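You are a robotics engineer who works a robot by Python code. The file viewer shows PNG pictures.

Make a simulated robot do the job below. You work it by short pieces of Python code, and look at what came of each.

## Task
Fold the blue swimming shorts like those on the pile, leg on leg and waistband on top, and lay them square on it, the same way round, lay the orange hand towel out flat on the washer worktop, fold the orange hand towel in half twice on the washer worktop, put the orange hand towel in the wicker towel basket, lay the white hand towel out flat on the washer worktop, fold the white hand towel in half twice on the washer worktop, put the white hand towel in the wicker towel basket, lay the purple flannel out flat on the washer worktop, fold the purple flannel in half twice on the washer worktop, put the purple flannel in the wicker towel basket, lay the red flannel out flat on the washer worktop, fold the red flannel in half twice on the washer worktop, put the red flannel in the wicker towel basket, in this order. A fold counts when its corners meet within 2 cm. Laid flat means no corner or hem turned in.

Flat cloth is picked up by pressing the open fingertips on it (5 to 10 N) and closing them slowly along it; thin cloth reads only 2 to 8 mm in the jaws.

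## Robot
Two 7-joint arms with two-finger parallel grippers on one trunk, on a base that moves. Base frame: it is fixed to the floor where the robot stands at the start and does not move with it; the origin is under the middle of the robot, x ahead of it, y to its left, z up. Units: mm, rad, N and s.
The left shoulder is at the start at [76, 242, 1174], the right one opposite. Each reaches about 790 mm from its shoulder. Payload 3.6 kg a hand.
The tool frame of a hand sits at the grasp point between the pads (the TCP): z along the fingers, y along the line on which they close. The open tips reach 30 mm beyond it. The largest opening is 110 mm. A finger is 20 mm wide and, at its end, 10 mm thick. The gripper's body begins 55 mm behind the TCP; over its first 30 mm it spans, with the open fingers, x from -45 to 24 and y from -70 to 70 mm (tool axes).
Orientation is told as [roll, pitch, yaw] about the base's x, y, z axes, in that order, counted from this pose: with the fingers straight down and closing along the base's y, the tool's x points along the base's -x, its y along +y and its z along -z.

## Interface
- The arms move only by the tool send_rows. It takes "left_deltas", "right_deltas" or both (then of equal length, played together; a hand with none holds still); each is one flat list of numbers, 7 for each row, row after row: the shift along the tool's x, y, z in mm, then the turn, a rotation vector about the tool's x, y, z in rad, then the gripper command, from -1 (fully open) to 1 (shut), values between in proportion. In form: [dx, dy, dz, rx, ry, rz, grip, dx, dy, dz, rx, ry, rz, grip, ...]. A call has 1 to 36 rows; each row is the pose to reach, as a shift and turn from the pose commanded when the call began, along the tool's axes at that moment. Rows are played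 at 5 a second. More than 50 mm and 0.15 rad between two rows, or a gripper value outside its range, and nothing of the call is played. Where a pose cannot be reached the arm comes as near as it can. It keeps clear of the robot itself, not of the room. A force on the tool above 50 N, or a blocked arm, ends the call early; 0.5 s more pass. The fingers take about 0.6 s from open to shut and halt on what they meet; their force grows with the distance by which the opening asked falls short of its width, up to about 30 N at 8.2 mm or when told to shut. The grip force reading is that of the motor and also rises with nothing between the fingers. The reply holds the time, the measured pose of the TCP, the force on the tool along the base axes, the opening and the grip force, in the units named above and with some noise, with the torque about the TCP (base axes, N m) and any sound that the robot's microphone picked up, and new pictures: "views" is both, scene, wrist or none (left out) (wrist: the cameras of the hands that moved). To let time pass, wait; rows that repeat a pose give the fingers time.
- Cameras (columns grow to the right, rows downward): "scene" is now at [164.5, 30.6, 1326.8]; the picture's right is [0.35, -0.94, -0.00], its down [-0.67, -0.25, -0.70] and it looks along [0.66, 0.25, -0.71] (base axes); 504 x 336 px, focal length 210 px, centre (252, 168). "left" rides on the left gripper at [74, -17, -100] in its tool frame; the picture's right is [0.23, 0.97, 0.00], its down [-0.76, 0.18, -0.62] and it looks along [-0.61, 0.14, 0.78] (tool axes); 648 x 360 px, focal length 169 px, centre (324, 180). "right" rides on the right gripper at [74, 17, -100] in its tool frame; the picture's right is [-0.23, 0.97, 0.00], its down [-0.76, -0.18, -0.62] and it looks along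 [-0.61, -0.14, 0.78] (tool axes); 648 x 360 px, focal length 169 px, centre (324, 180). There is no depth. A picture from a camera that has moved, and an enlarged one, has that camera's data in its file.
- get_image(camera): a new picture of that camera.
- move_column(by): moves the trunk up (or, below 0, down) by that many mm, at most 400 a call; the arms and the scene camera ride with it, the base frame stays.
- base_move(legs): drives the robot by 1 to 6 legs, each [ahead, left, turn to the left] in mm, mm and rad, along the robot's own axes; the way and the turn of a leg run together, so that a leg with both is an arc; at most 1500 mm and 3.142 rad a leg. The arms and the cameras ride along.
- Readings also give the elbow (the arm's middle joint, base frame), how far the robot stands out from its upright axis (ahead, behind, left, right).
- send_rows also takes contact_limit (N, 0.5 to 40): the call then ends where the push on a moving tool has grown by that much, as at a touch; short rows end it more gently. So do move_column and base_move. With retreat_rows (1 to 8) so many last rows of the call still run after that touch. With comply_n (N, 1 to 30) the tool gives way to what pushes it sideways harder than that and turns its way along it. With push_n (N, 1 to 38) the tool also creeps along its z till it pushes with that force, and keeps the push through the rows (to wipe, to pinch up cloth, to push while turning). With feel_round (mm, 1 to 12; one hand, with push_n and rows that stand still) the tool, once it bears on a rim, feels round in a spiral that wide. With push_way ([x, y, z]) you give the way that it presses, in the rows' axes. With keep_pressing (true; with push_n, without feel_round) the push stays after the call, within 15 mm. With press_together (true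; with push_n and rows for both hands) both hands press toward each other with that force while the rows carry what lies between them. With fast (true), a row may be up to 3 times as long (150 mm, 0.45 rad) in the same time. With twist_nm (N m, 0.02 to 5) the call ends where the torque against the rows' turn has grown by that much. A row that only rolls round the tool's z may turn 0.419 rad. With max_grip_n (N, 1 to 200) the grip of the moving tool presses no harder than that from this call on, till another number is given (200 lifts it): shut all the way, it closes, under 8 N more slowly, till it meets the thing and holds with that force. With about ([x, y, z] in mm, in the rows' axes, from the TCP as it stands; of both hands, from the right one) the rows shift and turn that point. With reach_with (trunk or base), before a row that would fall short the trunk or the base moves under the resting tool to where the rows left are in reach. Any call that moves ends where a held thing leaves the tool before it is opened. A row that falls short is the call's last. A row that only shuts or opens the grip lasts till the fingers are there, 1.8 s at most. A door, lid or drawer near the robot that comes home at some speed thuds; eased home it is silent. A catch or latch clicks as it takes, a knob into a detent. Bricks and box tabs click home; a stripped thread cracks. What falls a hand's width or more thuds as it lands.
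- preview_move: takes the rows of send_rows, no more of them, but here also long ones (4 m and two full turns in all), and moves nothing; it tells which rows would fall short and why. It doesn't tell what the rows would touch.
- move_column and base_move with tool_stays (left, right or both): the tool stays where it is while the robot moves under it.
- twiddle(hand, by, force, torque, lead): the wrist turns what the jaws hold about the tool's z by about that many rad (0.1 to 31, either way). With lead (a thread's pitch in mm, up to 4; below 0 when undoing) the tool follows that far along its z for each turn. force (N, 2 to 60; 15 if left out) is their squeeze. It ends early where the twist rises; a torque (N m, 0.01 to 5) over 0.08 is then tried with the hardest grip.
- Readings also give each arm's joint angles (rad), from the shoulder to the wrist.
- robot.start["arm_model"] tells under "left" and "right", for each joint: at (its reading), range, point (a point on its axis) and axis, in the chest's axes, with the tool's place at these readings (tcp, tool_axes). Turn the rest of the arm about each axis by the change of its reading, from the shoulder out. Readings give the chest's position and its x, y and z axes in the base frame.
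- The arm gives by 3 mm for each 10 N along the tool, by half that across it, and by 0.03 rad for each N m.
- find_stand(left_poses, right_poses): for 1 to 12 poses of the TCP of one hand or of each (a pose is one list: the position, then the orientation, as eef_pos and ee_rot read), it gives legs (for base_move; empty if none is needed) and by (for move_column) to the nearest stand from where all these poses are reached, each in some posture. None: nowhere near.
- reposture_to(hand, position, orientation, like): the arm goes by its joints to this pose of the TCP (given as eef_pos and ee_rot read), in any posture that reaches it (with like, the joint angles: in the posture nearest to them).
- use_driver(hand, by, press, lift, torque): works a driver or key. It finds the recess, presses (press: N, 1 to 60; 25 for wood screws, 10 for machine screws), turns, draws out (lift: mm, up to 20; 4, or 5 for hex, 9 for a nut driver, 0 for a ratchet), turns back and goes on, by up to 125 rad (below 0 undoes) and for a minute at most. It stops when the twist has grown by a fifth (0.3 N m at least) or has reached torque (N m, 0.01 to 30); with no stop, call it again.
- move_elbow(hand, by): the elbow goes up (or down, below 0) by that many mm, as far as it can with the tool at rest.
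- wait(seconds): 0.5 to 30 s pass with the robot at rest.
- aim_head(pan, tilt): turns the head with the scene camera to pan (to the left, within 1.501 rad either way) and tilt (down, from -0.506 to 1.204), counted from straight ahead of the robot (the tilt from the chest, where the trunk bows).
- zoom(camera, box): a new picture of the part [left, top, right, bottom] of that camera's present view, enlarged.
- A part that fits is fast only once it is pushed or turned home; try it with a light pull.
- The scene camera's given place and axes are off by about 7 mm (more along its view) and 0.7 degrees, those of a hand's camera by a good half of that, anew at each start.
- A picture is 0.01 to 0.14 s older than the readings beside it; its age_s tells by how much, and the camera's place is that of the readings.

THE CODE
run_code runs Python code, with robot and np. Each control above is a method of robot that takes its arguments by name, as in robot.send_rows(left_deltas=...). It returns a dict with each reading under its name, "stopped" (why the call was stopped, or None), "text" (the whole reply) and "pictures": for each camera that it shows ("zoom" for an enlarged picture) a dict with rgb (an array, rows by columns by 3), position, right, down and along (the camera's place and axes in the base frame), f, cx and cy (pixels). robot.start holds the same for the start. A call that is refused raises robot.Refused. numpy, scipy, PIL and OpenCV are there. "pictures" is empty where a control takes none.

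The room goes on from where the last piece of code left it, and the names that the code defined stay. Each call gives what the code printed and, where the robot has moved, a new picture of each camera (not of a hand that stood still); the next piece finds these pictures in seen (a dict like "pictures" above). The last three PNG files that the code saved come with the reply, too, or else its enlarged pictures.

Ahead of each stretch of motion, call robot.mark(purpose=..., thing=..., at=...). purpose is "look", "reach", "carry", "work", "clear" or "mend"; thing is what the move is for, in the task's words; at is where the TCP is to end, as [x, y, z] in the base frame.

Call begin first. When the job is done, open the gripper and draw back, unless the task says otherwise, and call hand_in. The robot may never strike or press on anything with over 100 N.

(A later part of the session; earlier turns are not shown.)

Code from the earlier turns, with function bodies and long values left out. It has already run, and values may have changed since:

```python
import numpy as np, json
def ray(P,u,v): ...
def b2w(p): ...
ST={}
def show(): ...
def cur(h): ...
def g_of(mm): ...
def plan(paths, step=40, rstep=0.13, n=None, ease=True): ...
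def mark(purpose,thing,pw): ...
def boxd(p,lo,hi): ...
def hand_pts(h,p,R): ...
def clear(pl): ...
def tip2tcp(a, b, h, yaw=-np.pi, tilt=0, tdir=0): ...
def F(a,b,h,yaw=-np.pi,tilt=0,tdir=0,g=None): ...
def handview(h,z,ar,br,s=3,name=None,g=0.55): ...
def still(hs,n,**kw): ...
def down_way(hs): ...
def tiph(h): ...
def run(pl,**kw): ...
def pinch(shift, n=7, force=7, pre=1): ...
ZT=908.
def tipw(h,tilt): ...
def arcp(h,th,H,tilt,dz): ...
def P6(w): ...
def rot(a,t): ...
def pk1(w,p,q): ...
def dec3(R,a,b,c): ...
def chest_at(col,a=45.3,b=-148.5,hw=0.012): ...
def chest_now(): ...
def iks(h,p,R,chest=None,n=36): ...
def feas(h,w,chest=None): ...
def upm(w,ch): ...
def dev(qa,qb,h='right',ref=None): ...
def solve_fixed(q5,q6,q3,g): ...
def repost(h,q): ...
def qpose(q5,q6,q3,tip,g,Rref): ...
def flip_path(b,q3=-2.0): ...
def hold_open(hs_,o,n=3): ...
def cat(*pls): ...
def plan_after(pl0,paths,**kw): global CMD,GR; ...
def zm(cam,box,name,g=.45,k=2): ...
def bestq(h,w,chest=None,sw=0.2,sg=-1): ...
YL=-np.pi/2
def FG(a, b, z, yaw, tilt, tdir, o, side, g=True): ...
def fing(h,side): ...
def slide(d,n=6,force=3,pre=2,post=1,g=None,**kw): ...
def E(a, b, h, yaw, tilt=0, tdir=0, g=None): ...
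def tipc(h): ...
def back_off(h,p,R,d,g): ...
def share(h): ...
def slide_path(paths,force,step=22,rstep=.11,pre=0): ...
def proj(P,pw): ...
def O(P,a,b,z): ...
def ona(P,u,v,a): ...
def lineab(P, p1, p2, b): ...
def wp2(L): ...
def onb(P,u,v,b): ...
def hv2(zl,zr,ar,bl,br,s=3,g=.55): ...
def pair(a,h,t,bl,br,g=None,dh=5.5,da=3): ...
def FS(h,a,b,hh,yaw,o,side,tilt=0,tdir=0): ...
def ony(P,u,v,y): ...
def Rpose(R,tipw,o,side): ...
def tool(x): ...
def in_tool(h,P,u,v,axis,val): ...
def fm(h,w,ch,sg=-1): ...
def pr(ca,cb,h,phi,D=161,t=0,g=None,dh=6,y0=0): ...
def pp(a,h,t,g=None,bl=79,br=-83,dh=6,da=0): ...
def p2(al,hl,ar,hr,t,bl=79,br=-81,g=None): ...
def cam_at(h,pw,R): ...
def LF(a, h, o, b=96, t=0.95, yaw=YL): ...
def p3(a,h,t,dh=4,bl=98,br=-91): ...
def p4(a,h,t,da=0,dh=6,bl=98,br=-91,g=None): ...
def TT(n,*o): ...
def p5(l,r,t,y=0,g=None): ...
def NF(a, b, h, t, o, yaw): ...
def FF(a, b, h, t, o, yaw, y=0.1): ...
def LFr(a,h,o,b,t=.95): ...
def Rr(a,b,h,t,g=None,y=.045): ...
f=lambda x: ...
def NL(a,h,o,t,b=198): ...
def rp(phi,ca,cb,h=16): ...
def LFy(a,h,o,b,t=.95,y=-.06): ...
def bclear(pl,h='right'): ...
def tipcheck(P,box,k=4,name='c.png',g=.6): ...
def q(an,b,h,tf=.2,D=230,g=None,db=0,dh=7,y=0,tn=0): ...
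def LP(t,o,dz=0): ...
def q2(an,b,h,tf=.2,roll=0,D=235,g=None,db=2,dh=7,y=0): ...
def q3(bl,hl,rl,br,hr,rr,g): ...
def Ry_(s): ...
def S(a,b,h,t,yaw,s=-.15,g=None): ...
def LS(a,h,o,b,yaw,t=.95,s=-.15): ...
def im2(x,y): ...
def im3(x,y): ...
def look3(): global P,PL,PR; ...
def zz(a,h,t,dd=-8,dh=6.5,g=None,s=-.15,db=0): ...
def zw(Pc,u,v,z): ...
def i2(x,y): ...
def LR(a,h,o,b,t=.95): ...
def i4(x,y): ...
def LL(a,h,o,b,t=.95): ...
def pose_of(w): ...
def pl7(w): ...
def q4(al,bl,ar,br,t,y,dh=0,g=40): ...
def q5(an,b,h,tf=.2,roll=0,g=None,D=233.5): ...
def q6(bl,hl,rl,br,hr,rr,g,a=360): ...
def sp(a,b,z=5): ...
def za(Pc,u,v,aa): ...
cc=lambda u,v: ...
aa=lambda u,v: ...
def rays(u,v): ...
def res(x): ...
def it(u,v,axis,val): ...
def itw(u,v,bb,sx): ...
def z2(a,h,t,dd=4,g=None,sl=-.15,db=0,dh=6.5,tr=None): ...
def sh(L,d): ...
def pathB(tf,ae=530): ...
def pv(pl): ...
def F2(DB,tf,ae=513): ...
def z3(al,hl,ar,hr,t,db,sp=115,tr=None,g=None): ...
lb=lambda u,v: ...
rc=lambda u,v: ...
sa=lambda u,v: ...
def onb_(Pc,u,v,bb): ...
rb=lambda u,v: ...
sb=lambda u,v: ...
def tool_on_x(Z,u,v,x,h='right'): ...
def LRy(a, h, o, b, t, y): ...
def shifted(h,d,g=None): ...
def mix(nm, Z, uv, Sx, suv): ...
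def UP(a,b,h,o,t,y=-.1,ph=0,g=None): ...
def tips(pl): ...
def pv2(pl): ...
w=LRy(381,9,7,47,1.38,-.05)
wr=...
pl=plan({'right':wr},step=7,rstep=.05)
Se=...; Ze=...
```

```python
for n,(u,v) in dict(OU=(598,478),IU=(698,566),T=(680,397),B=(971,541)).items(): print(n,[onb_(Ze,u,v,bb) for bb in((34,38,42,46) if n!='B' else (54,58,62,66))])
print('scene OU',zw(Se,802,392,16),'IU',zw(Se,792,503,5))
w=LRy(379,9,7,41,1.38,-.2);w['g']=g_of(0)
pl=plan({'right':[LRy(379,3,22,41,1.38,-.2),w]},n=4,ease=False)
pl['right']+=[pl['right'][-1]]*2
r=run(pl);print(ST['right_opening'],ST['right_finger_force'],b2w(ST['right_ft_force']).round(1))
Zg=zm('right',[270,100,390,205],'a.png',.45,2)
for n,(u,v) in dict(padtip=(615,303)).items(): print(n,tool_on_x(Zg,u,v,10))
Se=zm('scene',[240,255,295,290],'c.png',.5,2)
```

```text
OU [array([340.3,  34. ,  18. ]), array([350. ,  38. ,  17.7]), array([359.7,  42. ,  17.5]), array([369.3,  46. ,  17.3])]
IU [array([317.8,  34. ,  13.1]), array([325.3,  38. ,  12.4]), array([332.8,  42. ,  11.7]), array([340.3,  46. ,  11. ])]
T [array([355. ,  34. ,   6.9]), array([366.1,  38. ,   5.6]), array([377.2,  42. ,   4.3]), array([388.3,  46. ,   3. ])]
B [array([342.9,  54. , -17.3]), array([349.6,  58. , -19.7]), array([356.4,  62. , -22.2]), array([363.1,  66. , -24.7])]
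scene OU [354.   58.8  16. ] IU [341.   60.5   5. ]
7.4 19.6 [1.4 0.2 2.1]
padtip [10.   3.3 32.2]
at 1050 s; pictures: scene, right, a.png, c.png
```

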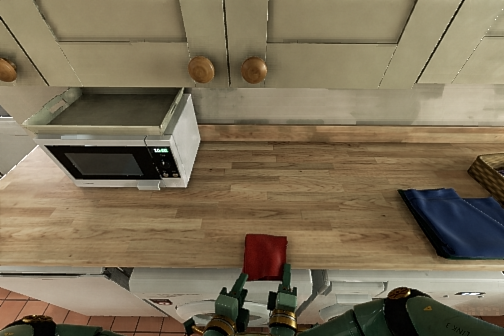

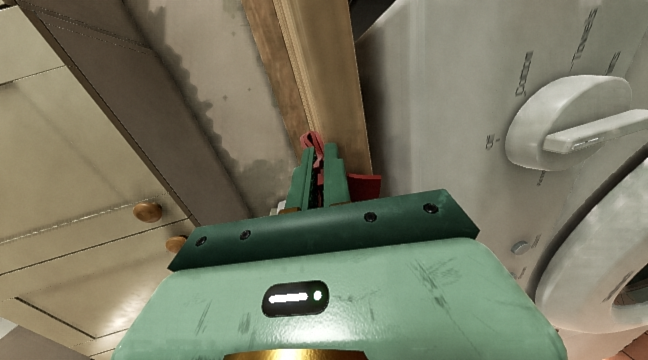

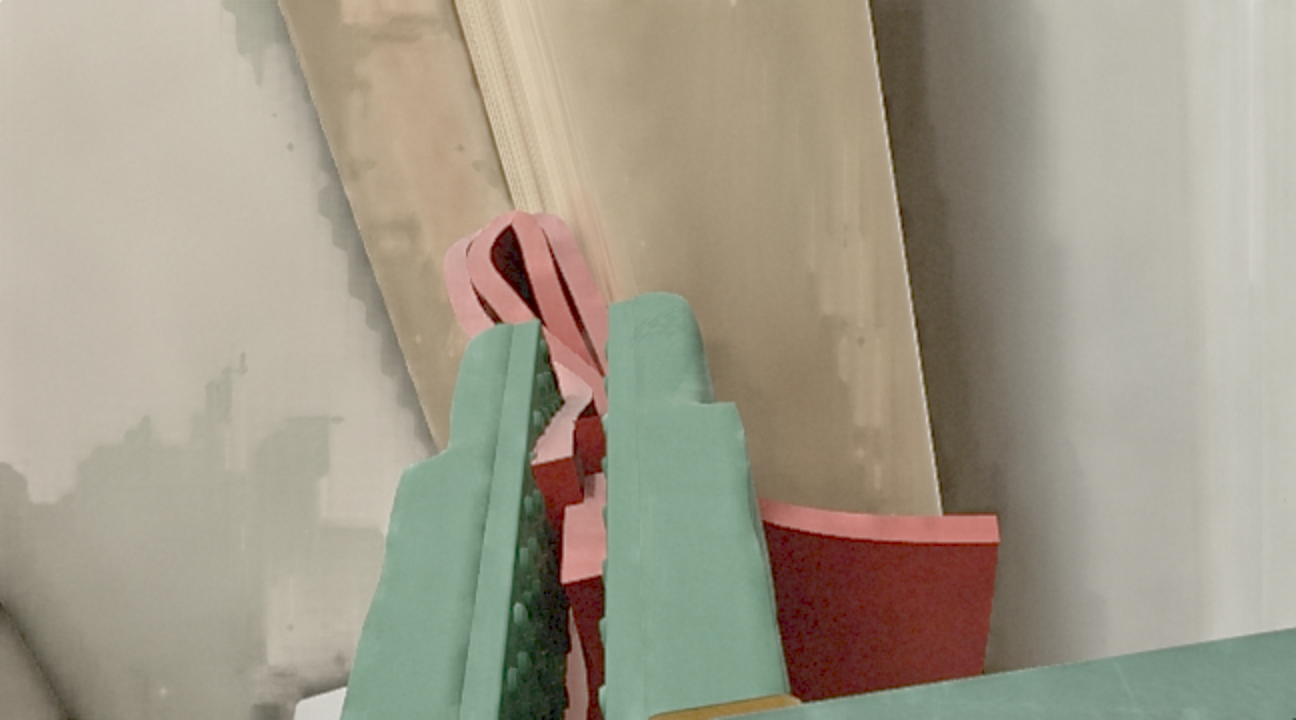

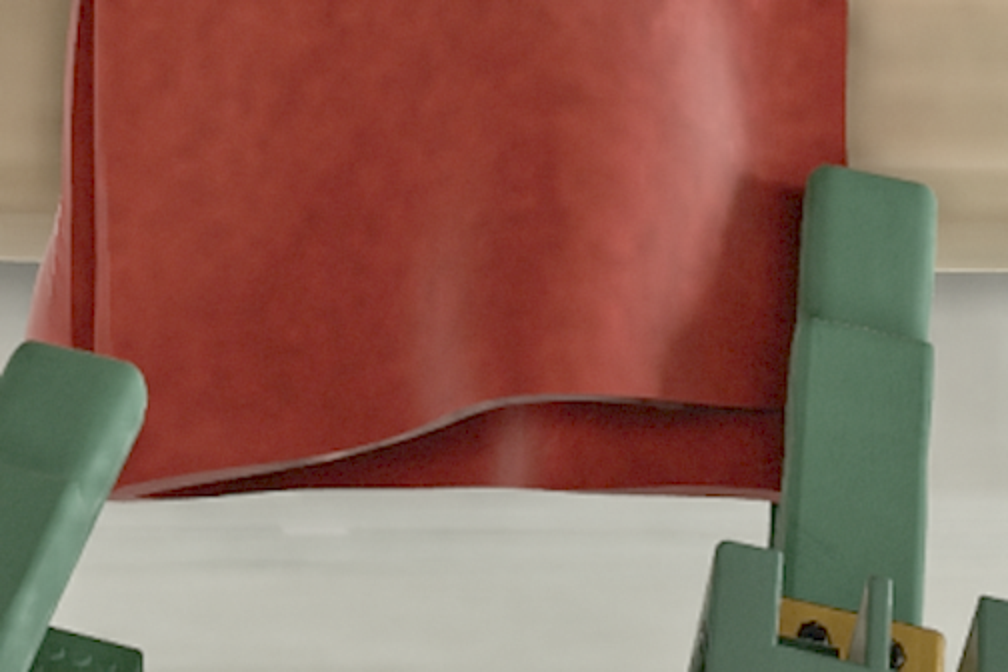

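```python
for n,(u,v) in dict(T=(588,418),IU=(583,579),OU=(553,459)).items():
    print(n,[tool_on_x(Zg,u,v,x) for x in(0,4,8,10)])
print('scene OU',zw(Se,783,408,16),'IU',zw(Se,780,497,13),'finger',zw(Se,872,175,22),tipc('right'))
mark('mend','red flannel',np.array([360,60,ZT+70]))
pl=plan({'right':[Rr(380,44,32,1.33,y=-.2),Rr(385,54,60,1.25,y=-.2)]},step=14)
if pv2(pl):
    r=run(pl);show();print(tipc('right'))
    Ze=zm('right',[255,85,425,225],'b.png',.45,2)
    Zl=zm('left',[250,90,390,220],'a.png',.4,2)
    Se=zm('scene',[235,245,300,290],'c.png',.5,2)
```

```text
T [array([ 0. , -2.5, 23.2]), array([ 4. , -1.4, 16.6]), array([ 8. , -0.4, 10. ]), array([10. ,  0.2,  6.7])]
IU [array([ 0. , -2.6, -7.6]), array([  4. ,  -1.6, -12.6]), array([  8. ,  -0.5, -17.5]), array([ 10.,   0., -20.])]
OU [array([ 0. , -6.7, 15.6]), array([ 4. , -5.4,  9.5]), array([ 8. , -4.1,  3.3]), array([10. , -3.5,  0.2])]
scene OU [351.6  62.2  16. ] IU [339.5  63.5  13. ] finger [385.   45.1  22. ] [380.6  40.4  11.6]
6 rows: every row is in reach | clearances {'hands': 22}
t 1051.6 stopped None base [4.69850e+01 1.49909e+02 1.00000e-03] chest [  56.  150. 1425.] pitch 0.018 travel [-539.0, 224.0]
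left [300.6 181.4 956.9] z [ 0.8  -0.31 -0.51] y [ 0.54 -0.    0.84] F [ 0.6 -0.1  0.1] open 40.1 gf 0.0 elb [ 170.  512. 1152.] q [0.37, 0.487, -1.761, 1.857, -0.396, -1.447, 0.695]
right [358.4  59.2 975.6] z [ 0.93 -0.19 -0.31] y [-0.31  0.06 -0.95] F [0.8 0.1 0.5] open 7.3 gf 19.6 elb [ 238. -157. 1164.] q [0.611, 0.295, -1.991, 1.676, 0.269, -2.377, 1.41]
[386.3  53.4  58.2]
at 1052 s; pictures: scene, right, b.png, a.png, c.png
```

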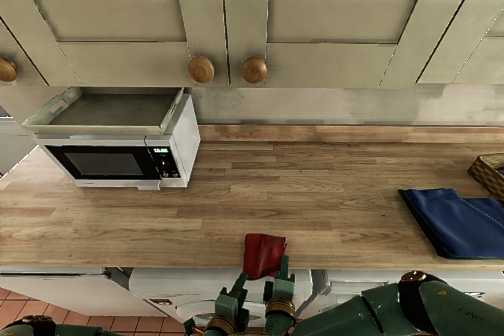

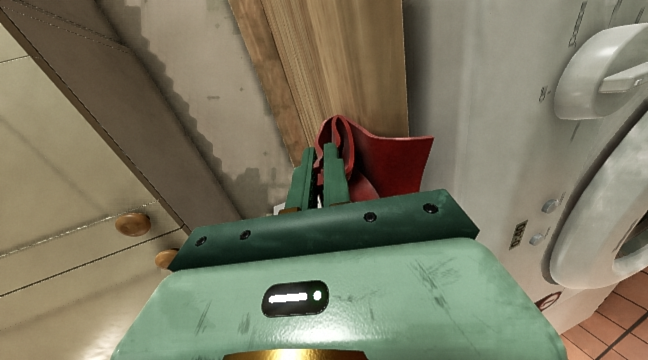

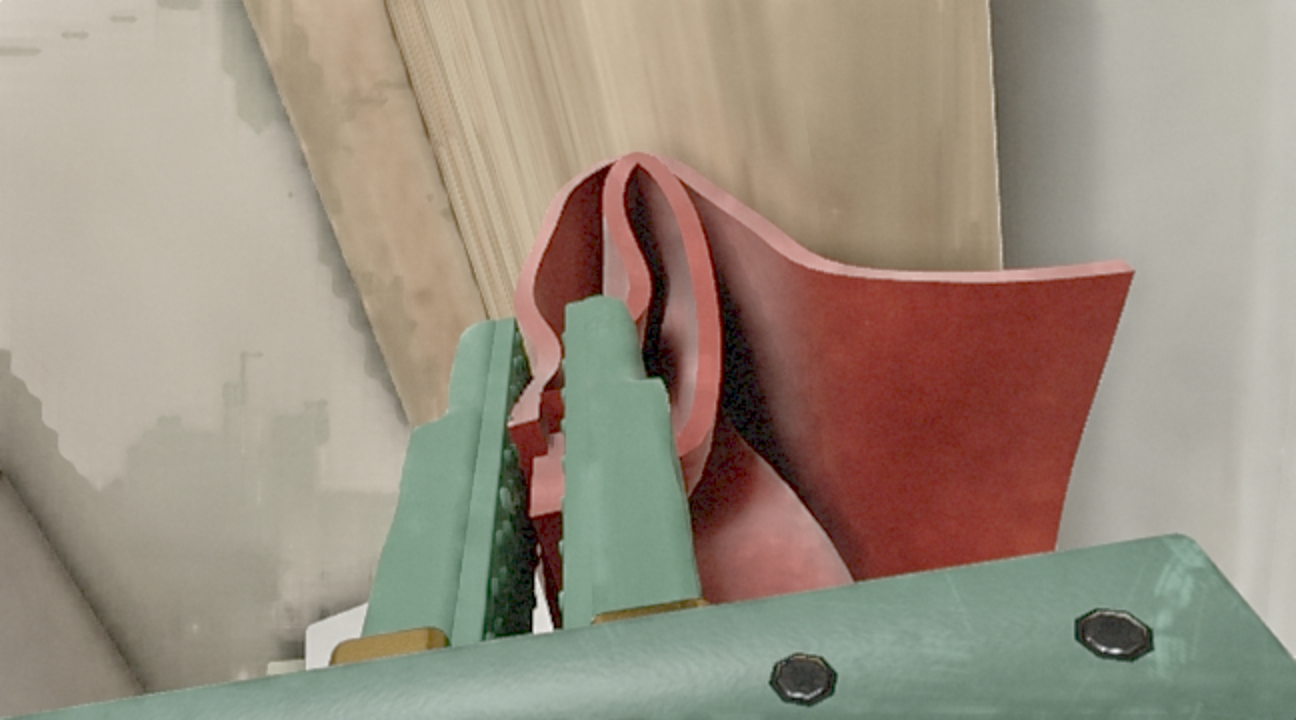

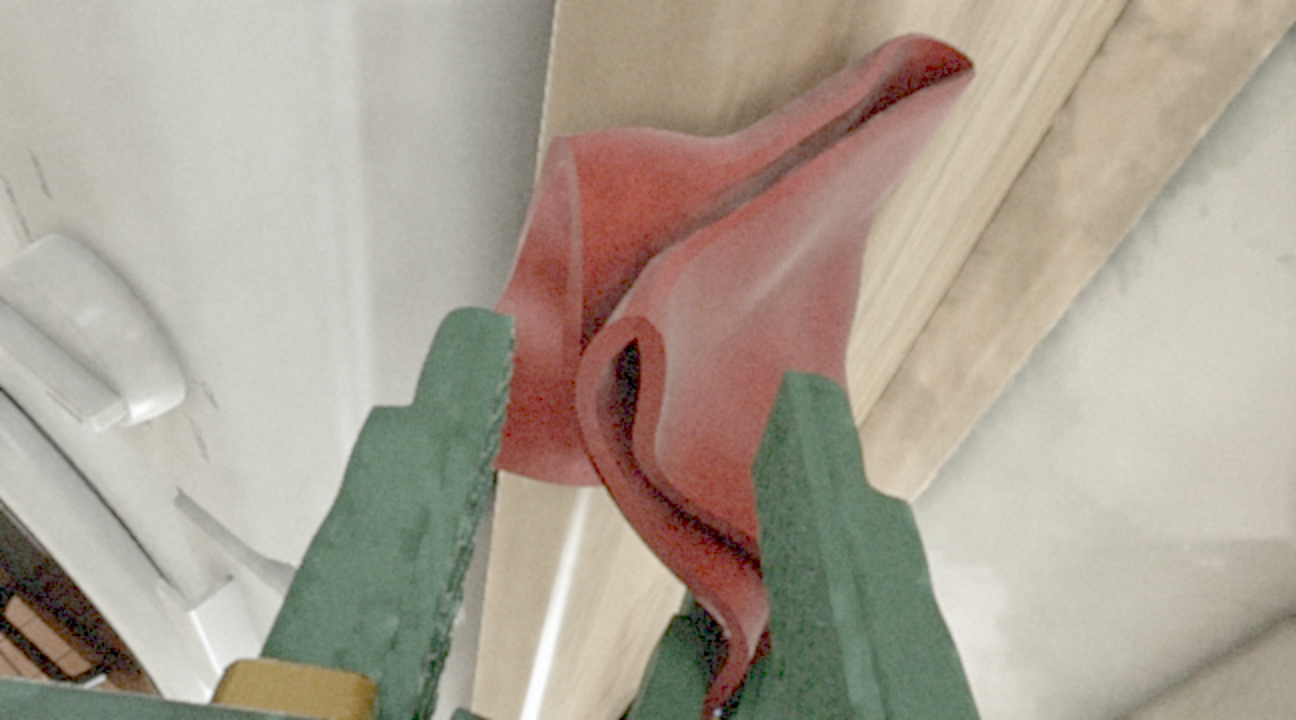

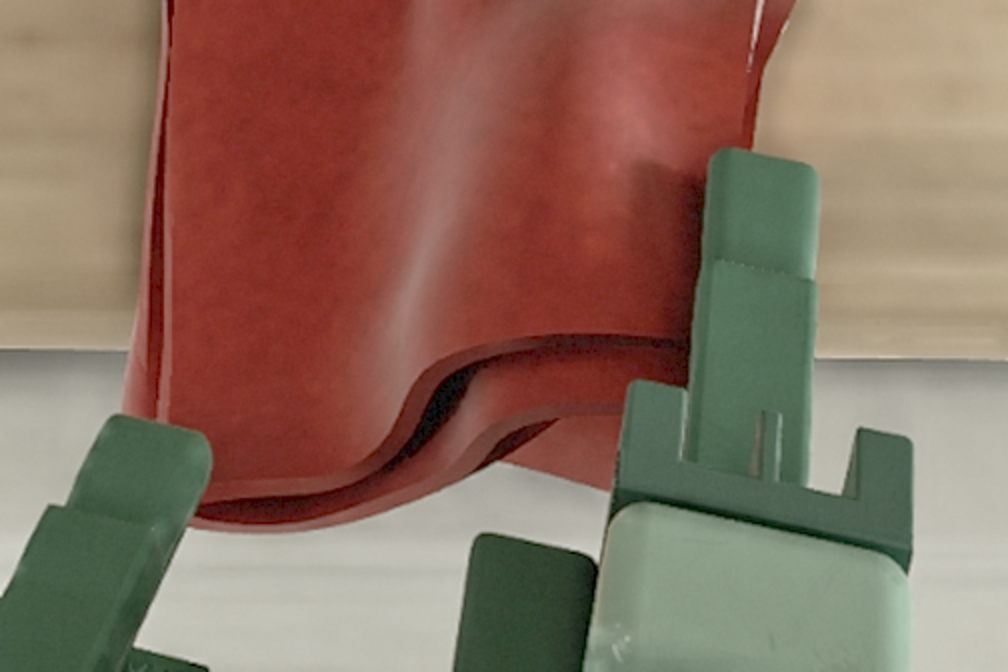

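```python
Zl2=zm('left',[290,95,350,175],'a.png',.38,2)
print('cam',(b2w(Zl['position'])-[0,0,ZT]).round(1))
for n,(u,v) in dict(loop=(562,138),T1=(577,200),T2=(579,270),T3=(582,350),B1=(530,215),B2=(500,305),pairend=(636,317),IU1=(583,390),IU2=(620,490),IU3=(690,585)).items(): print(n,[za(Zl,u,v,a) for a in(340,350,360,370)])
for n,(u,v,h) in dict(loop=(122,410,0),IUa=(300,527,10),IUb=(450,478,25),IUc=(540,415,45),OUa=(300,490,20),Tedge=(520,445,25),B=(500,462,-8)).items(): print(n,zw(Se,u,v,h))
print(fing('left',-1)-[0,0,ZT],fing('left',1)-[0,0,ZT])
```

```text
cam [230.7 281.8  72.9]
loop [array([340. , 182.2,  -4.7]), array([350. , 173.1, -11.8]), array([360. , 164. , -18.9]), array([370. , 154.8, -26. ])]
T1 [array([3.400e+02, 1.726e+02, 2.000e-01]), array([350. , 162.6,  -6.4]), array([360. , 152.6, -13.1]), array([370. , 142.6, -19.7])]
T2 [array([340. , 158.3,   3.2]), array([350. , 147. ,  -3.2]), array([360. , 135.7,  -9.5]), array([370. , 124.4, -15.9])]
T3 [array([340. , 139.4,   7.3]), array([350. , 126.4,   1.3]), array([360. , 113.4,  -4.7]), array([370. , 100.4, -10.7])]
B1 [array([340. , 162.6,  -9.3]), array([350. , 151.7, -16.8]), array([360. , 140.8, -24.4]), array([370. , 129.9, -31.9])]
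B2 [array([340. , 135. , -14.2]), array([350. , 121.6, -22.2]), array([360. , 108.1, -30.2]), array([370. ,  94.7, -38.1])]
pairend [array([340. , 157. ,  17.1]), array([350. , 145.6,  12. ]), array([360. , 134.2,   6.9]), array([370. , 122.8,   1.8])]
IU1 [array([340. , 128.6,   9.6]), array([350. , 114.6,   3.8]), array([360. , 100.6,  -2. ]), array([370. ,  86.6,  -7.8])]
IU2 [array([340. , 106.3,  24.6]), array([350. ,  90.2,  20.2]), array([360. ,  74.2,  15.7]), array([370. ,  58.1,  11.3])]
IU3 [array([340.,  92.,  49.]), array([350. ,  74.7,  46.8]), array([360. ,  57.3,  44.6]), array([370. ,  39.9,  42.4])]
loop [367.  181.3   0. ]
IUa [342.8 145.7  10. ]
IUb [347.1 117.2  25. ]
IUc [352.1 100.9  45. ]
OUa [346.3 145.7  20. ]
Tedge [353.  103.5  25. ]
B [360.1 105.3  -8. ]
[313.7 172.1  16.6] [335.4 172.   50.4]
at 1052 s; pictures: a.png
```

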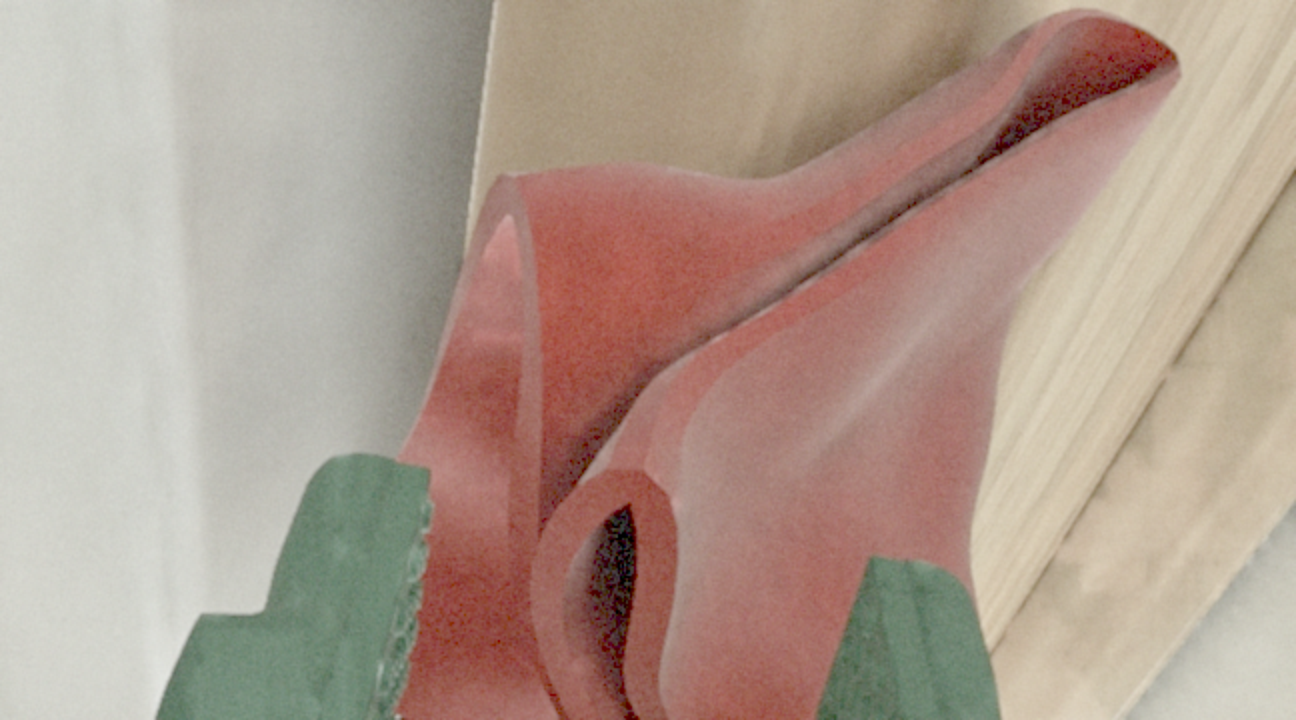

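```python
print(tool_on_x(Zl,514,316,10,'left'),tool_on_x(Zl,784,372,10,'left'))
print('lower edge of worktop',za(Zl,552,30,386),za(Zl,487,620,386),za(Zl,478,700,386))
print('top edge?',za(Zl,560,560,386),za(Zl,535,700,386))
TT('pairend',(Zl,636,317),(Se,178,505))
Sw=zm('scene',[228,228,268,290],'c.png',.5,2)
```

```text
[ 10.  -24.7  14.9] [10.  13.4 14.8]
lower edge of worktop [386.  163.7 -43.9] [ 386.  -132.8  -40.9] [ 386.  -238.7  -39.9]
top edge? [386.  -34.1 -10.7] [ 386.  -175.9   -5.2]
pairend [338.9 166.   21. ] [5.2 5.2]
at 1052 s; pictures: c.png
```

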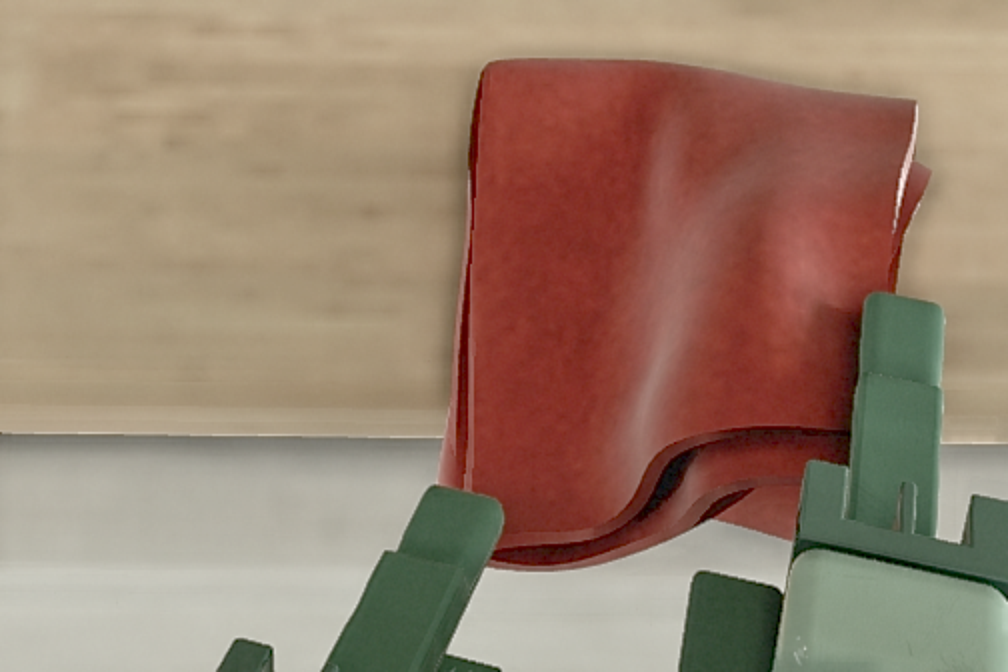

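```python
p,R=cur('left');offs=[]
for (u,v),k in (((514,316),(10,-20.05,30)),((784,372),(10,20.05,30))):
    o,d=ray(Zl,u,v);d=d/np.linalg.norm(d);K=p+R@np.array(k);x=o+d*((K-o)@d);offs.append(R.T@(K-x))
print(np.round(offs,1));LOFF=np.mean(offs,axis=0)
def fixl(Z):
    Q=dict(Z);Q['position']=np.array(Z['position'])+cur('left')[1]@LOFF;return Q
Zk=fixl(Zl)
print('lower edge of worktop',za(Zk,552,30,386),za(Zk,487,620,386))
for n,(u,v) in dict(loop=(562,138),T1=(577,200),T2=(579,270),T3=(582,350),B1=(530,215),B2=(500,305),pairend=(636,317),IU1=(583,390),IU2=(620,490),IU3=(690,585)).items(): print(n,[za(Zk,u,v,a) for a in(340,350,360)])
```

```text
[[6.2 5.3 3.8]
 [6.8 3.3 2.8]]
lower edge of worktop [386.  173.9 -38.1] [ 386.  -109.8  -35.1]
loop [array([340. , 193.4,   0.9]), array([350. , 184.3,  -6.2]), array([360. , 175.2, -13.3])]
T1 [array([340. , 184.4,   5.5]), array([350. , 174.4,  -1.1]), array([360. , 164.4,  -7.8])]
T2 [array([340. , 171. ,   8.3]), array([350. , 159.7,   1.9]), array([360. , 148.4,  -4.4])]
T3 [array([340. , 153.3,  12.2]), array([350. , 140.3,   6.2]), array([3.600e+02, 1.272e+02, 2.000e-01])]
B1 [array([340. , 175. ,  -3.4]), array([350. , 164.1, -11. ]), array([360. , 153.2, -18.5])]
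B2 [array([340. , 149.1,  -8.1]), array([350. , 135.7, -16. ]), array([360. , 122.3, -24. ])]
pairend [array([340. , 169.8,  21.4]), array([350. , 158.4,  16.3]), array([360. , 147. ,  11.1])]
IU1 [array([340. , 143.2,  14.3]), array([350. , 129.1,   8.5]), array([360. , 115.1,   2.7])]
IU2 [array([340. , 122.2,  28.4]), array([350. , 106.1,  24. ]), array([360. ,  90.1,  19.5])]
IU3 [array([340. , 108.8,  51.3]), array([350. ,  91.4,  49.1]), array([360. ,  74.1,  46.9])]
at 1052 s; pictures: none, as the robot has not moved
```

```python
def tipsL(pl):
    for p,R,g in pl['left']:
        o=(1-g)*55
        print('low',(b2w(p+R@np.array([0,-o/2,30]))-[0,0,ZT]).round(),'up',(b2w(p+R@np.array([0,o/2,30]))-[0,0,ZT]).round(),round(o))
def pvL(pl):
    q=dict(pl);q['right']=still(['right'],len(pl['left']))['right'];return pv(q)
wl=[LS(322,4,50,164,YL,1.25,-.45),LS(336,-2,56,153,YL,1.45,-.52),LS(370,-1,56,134,YL,1.45,-.52),LS(372,7,46,134,YL,1.42,-.52)]
pl=plan({'left':wl},step=12,rstep=.09)
tipsL(pl);print(pvL(pl))
```

```text
low [315. 171.  14.] up [336. 171.  51.] 42
low [317. 169.  10.] up [337. 169.  51.] 45
low [320. 166.   6.] up [337. 166.  51.] 48
low [323. 163.   3.] up [338. 163.  52.] 51
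low [328. 159.  -0.] up [339. 159.  52.] 53
low [334. 154.  -2.] up [342. 154.  53.] 55
low [342. 149.  -2.] up [349. 149.  54.] 56
low [353. 142.  -2.] up [360. 142.  54.] 56
low [364. 136.  -1.] up [371. 136.  54.] 56
low [370. 134.  -1.] up [377. 134.  54.] 55
low [372. 134.   7.] up [379. 134.  52.] 46
11 rows: every row is in reach | clearances {'hands': 24}
True
at 1052 s; pictures: scene
```

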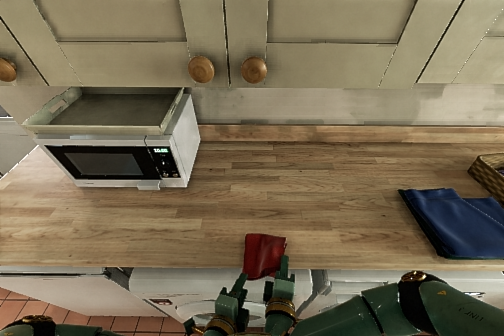

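```python
mark('mend','red flannel',np.array([345,150,ZT+28]))
wl=[LS(322,4,50,164,YL,1.25,-.45),LS(335,-3,56,152,YL,1.45,-.52),LS(345,-3,56,146,YL,1.45,-.52)]
pl=plan({'left':wl},step=12,rstep=.09)
r=run(pl);print(fing('left',-1)-[0,0,ZT])
Zl=zm('left',[265,90,385,200],'a.png',.4,2)
Ze=zm('right',[255,85,425,225],'b.png',.45,2)
Se=zm('scene',[235,245,300,290],'c.png',.5,2)
```

```text
[344.9 145.6  -4.3]
at 1054 s; pictures: scene, left, a.png, b.png, c.png
```

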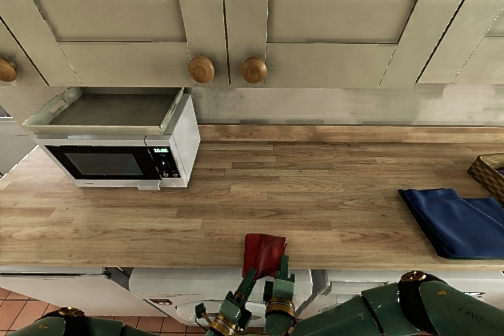

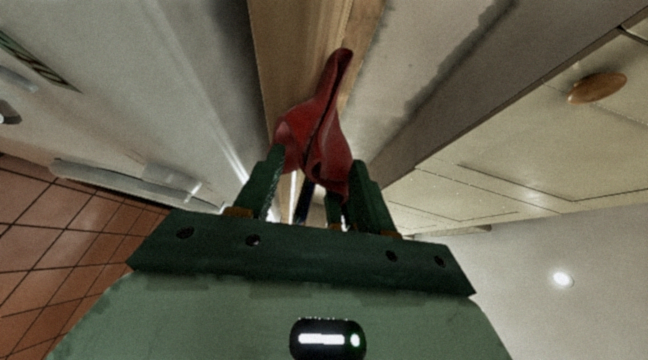

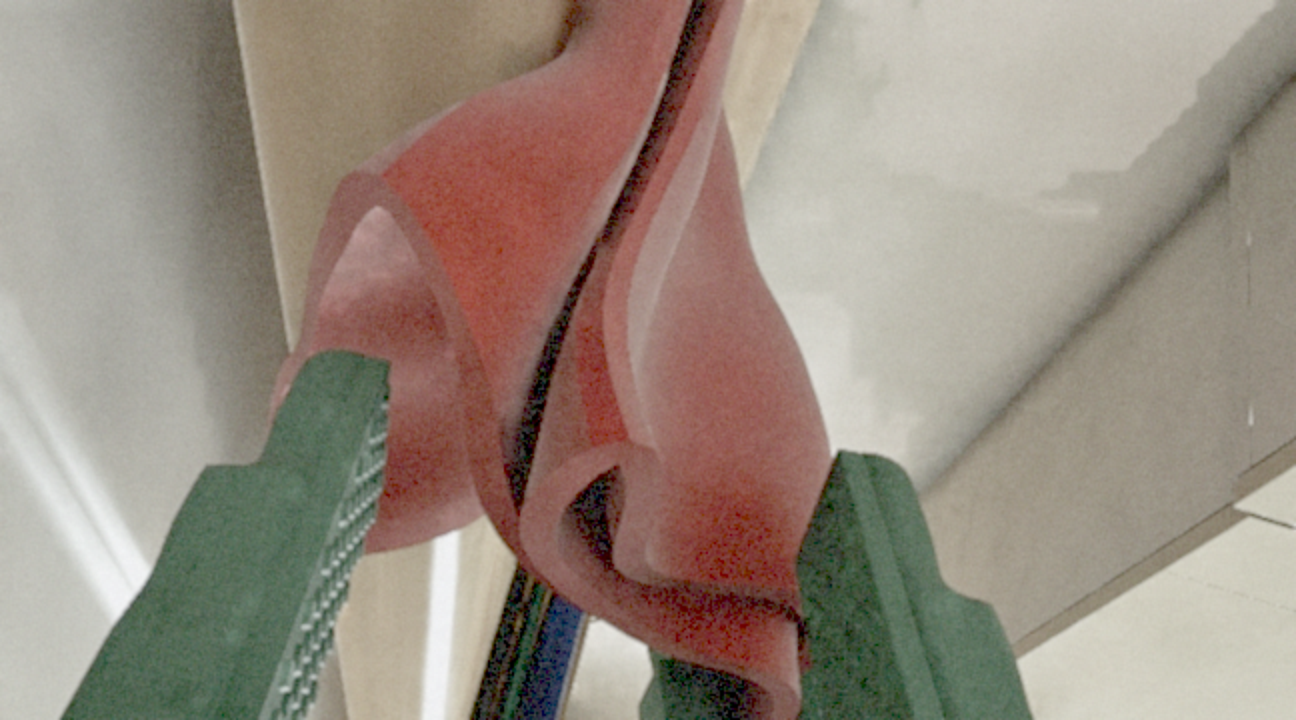

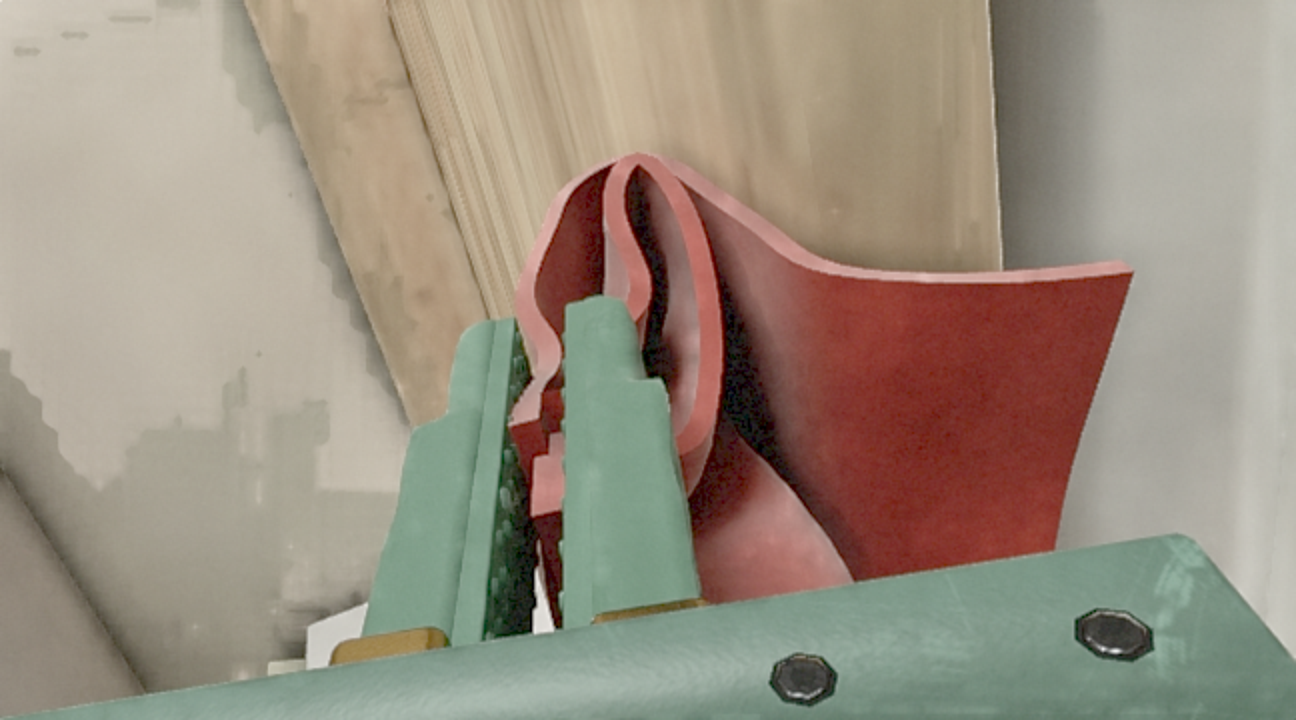

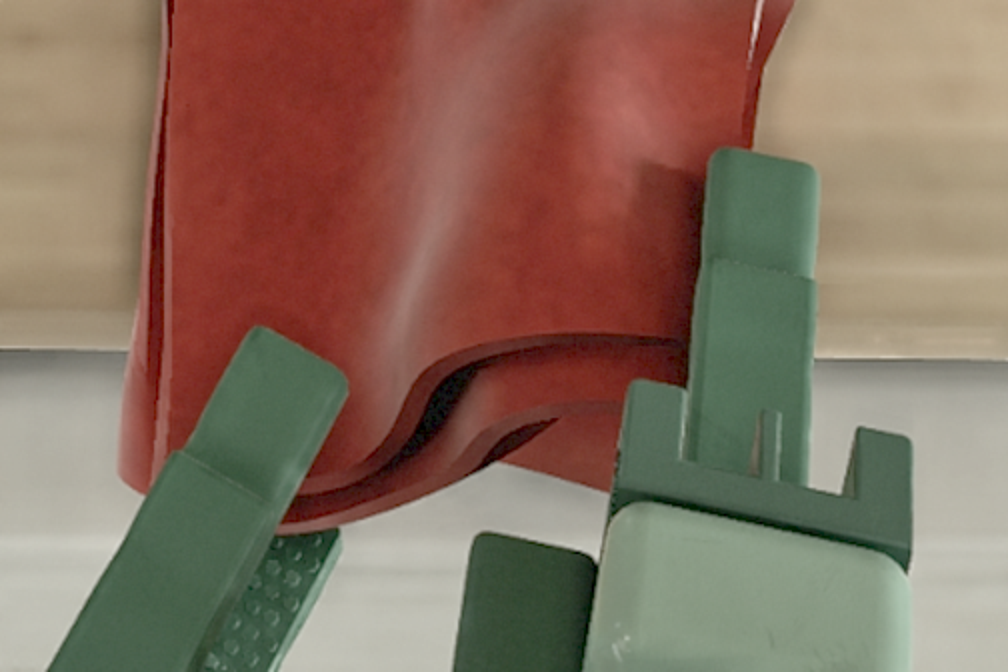

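```python
mark('mend','red flannel',np.array([348,152,ZT+20]))
w=LS(373,13,7,137,YL,1.42,-.52);w['g']=g_of(0)
wl=[LS(360,1,56,140,YL,1.47,-.52),LS(373,3,52,137,YL,1.47,-.52),LS(373,10,26,137,YL,1.44,-.52),w]
pl=plan({'left':wl},step=6,rstep=.09)
pl['left']+=[pl['left'][-1]]*2
tipsL(pl)
if pvL(pl):
    r=run(pl);show();print(tipc('left'))
    Zl=zm('left',[265,90,385,200],'a.png',.4,2)
    Ze=zm('right',[255,85,425,225],'b.png',.45,2)
    Se=zm('scene',[235,235,300,290],'c.png',.5,2)
```

```text
low [348. 145.  -2.] up [354. 145.  54.] 56
low [353. 143.  -0.] up [359. 143.  55.] 56
low [358. 141.   1.] up [364. 141.  57.] 56
low [363. 139.   1.] up [369. 139.  56.] 55
low [370. 138.   2.] up [375. 138.  55.] 53
low [373. 137.   4.] up [378. 137.  53.] 50
low [373. 137.  11.] up [376. 137.  34.] 24
low [373. 137.  14.] up [374. 137.  22.] 8
low [374. 137.  16.] up [374. 137.  16.] 0
low [374. 137.  16.] up [374. 137.  16.] 0
low [374. 137.  16.] up [374. 137.  16.] 0
11 rows: every row is in reach | clearances {'hands': 27}
t 1056.3 stopped None base [4.69850e+01 1.49909e+02 1.00000e-03] chest [  56.  150. 1425.] pitch 0.018 travel [-539.0, 224.0]
left [347.4 151.4 928.3] z [ 0.86 -0.5  -0.13] y [0.15 0.   0.99] F [ 0.8 -1.4  2.4] open 8.7 gf 21.2 elb [ 192.  463. 1143.] q [0.443, 0.318, -1.892, 1.34, -0.967, -1.353, 1.091]
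right [357.5  59.4 975.5] z [ 0.93 -0.19 -0.31] y [-0.31  0.05 -0.95] F [ 0.4  1.3 -1.7] open 7.4 gf 19.6 elb [ 237. -156. 1164.] q [0.609, 0.295, -1.993, 1.676, 0.269, -2.377, 1.41]
[373.2 136.5  16.5]
at 1056 s; pictures: scene, left, a.png, b.png, c.png
```

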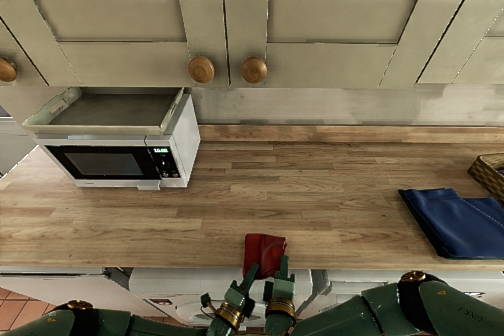

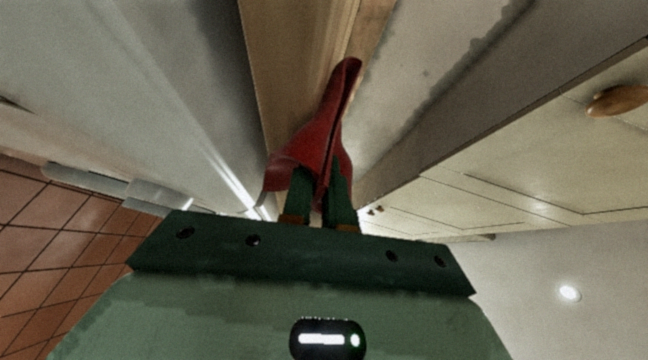

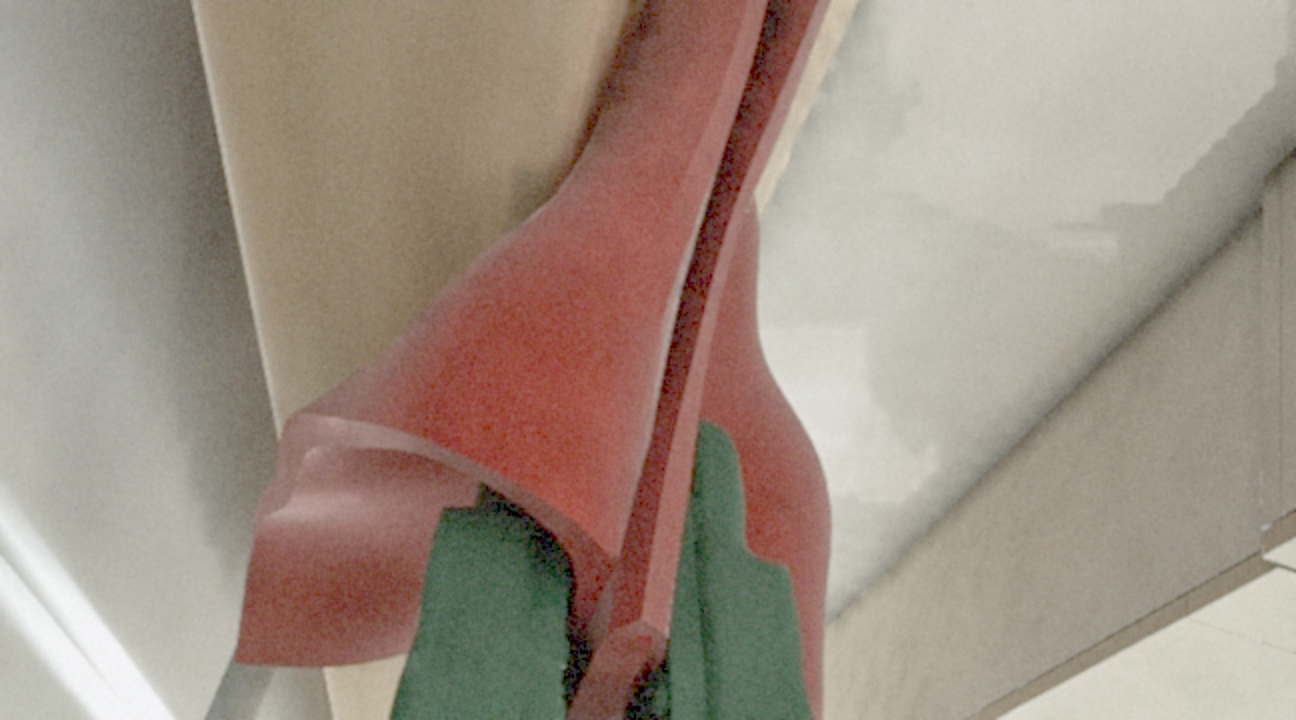

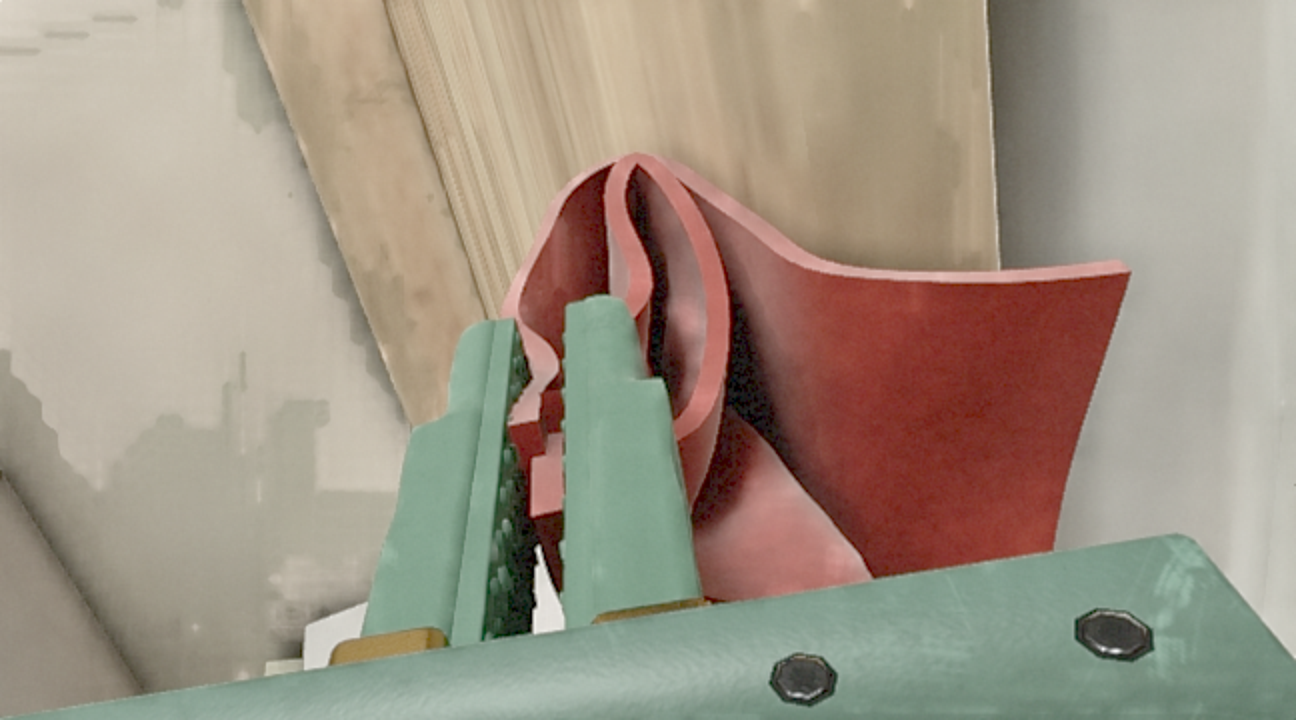

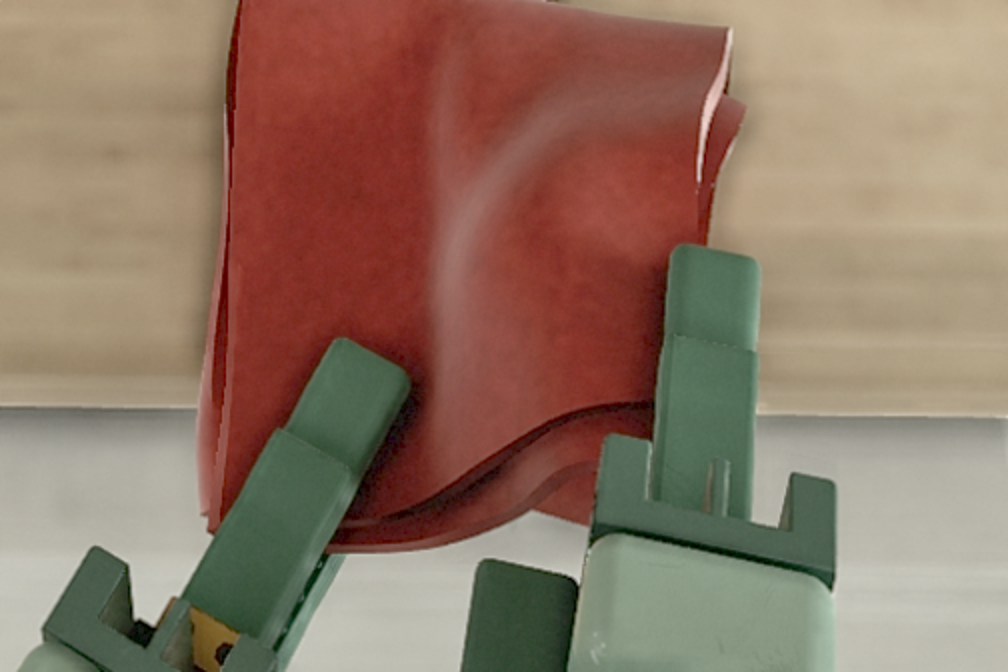

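```python
TT('B',(Zg,997,528),(Ze,1128,268))
mark('mend','red flannel',np.array([348,69,ZT+28]))
wl=[S(378,149.5,37,1.38,YL,-.52),S(384,170.5,55,1.32,YL,-.54),S(381,166,38,1.38,YL,-.55),S(377,157,20,1.42,YL,-.55)]
wr=[Rr(385,60,60,1.27,y=-.2),Rr(386,78,58,1.3,y=-.22),Rr(380,73,41,1.35,y=-.23),Rr(376,64,23,1.38,y=-.23)]
pl=plan({'left':wl,'right':wr},step=10,rstep=.06)
if pv(pl):
    r=run(pl);show();print(tipc('left'),tipc('right'))
    Zl=zm('left',[255,70,395,200],'a.png',.4,2)
    Zh=zm('right',[255,85,425,225],'b.png',.45,2)
    Se=zm('scene',[230,228,300,290],'c.png',.5,2)
```

```text
B [356.5  61.7 -26.4] [1.2 1.2]
12 rows: every row is in reach | clearances {'hands': 18}
t 1059.1 stopped None base [4.69850e+01 1.49909e+02 1.00000e-03] chest [  55.  150. 1425.] pitch 0.017 travel [-539.0, 224.0]
left [351.4 172.7 931.4] z [ 0.84 -0.52 -0.13] y [ 0.15 -0.    0.99] F [0.6 0.5 0.5] open 8.5 gf 21.0 elb [ 198.  485. 1153.] q [0.476, 0.389, -1.913, 1.395, -1.0, -1.321, 1.115]
right [348.4  70.  935.3] z [ 0.96 -0.23 -0.19] y [-0.18  0.04 -0.98] F [ 0.9 -0.1  0.7] open 7.3 gf 19.5 elb [ 211. -116. 1143.] q [0.504, 0.161, -2.019, 1.344, 0.18, -2.37, 1.545]
[376.7 157.   19.5] [377.1  63.2  21.6]
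at 1060 s; pictures: scene, right, left, a.png, b.png, c.png
```

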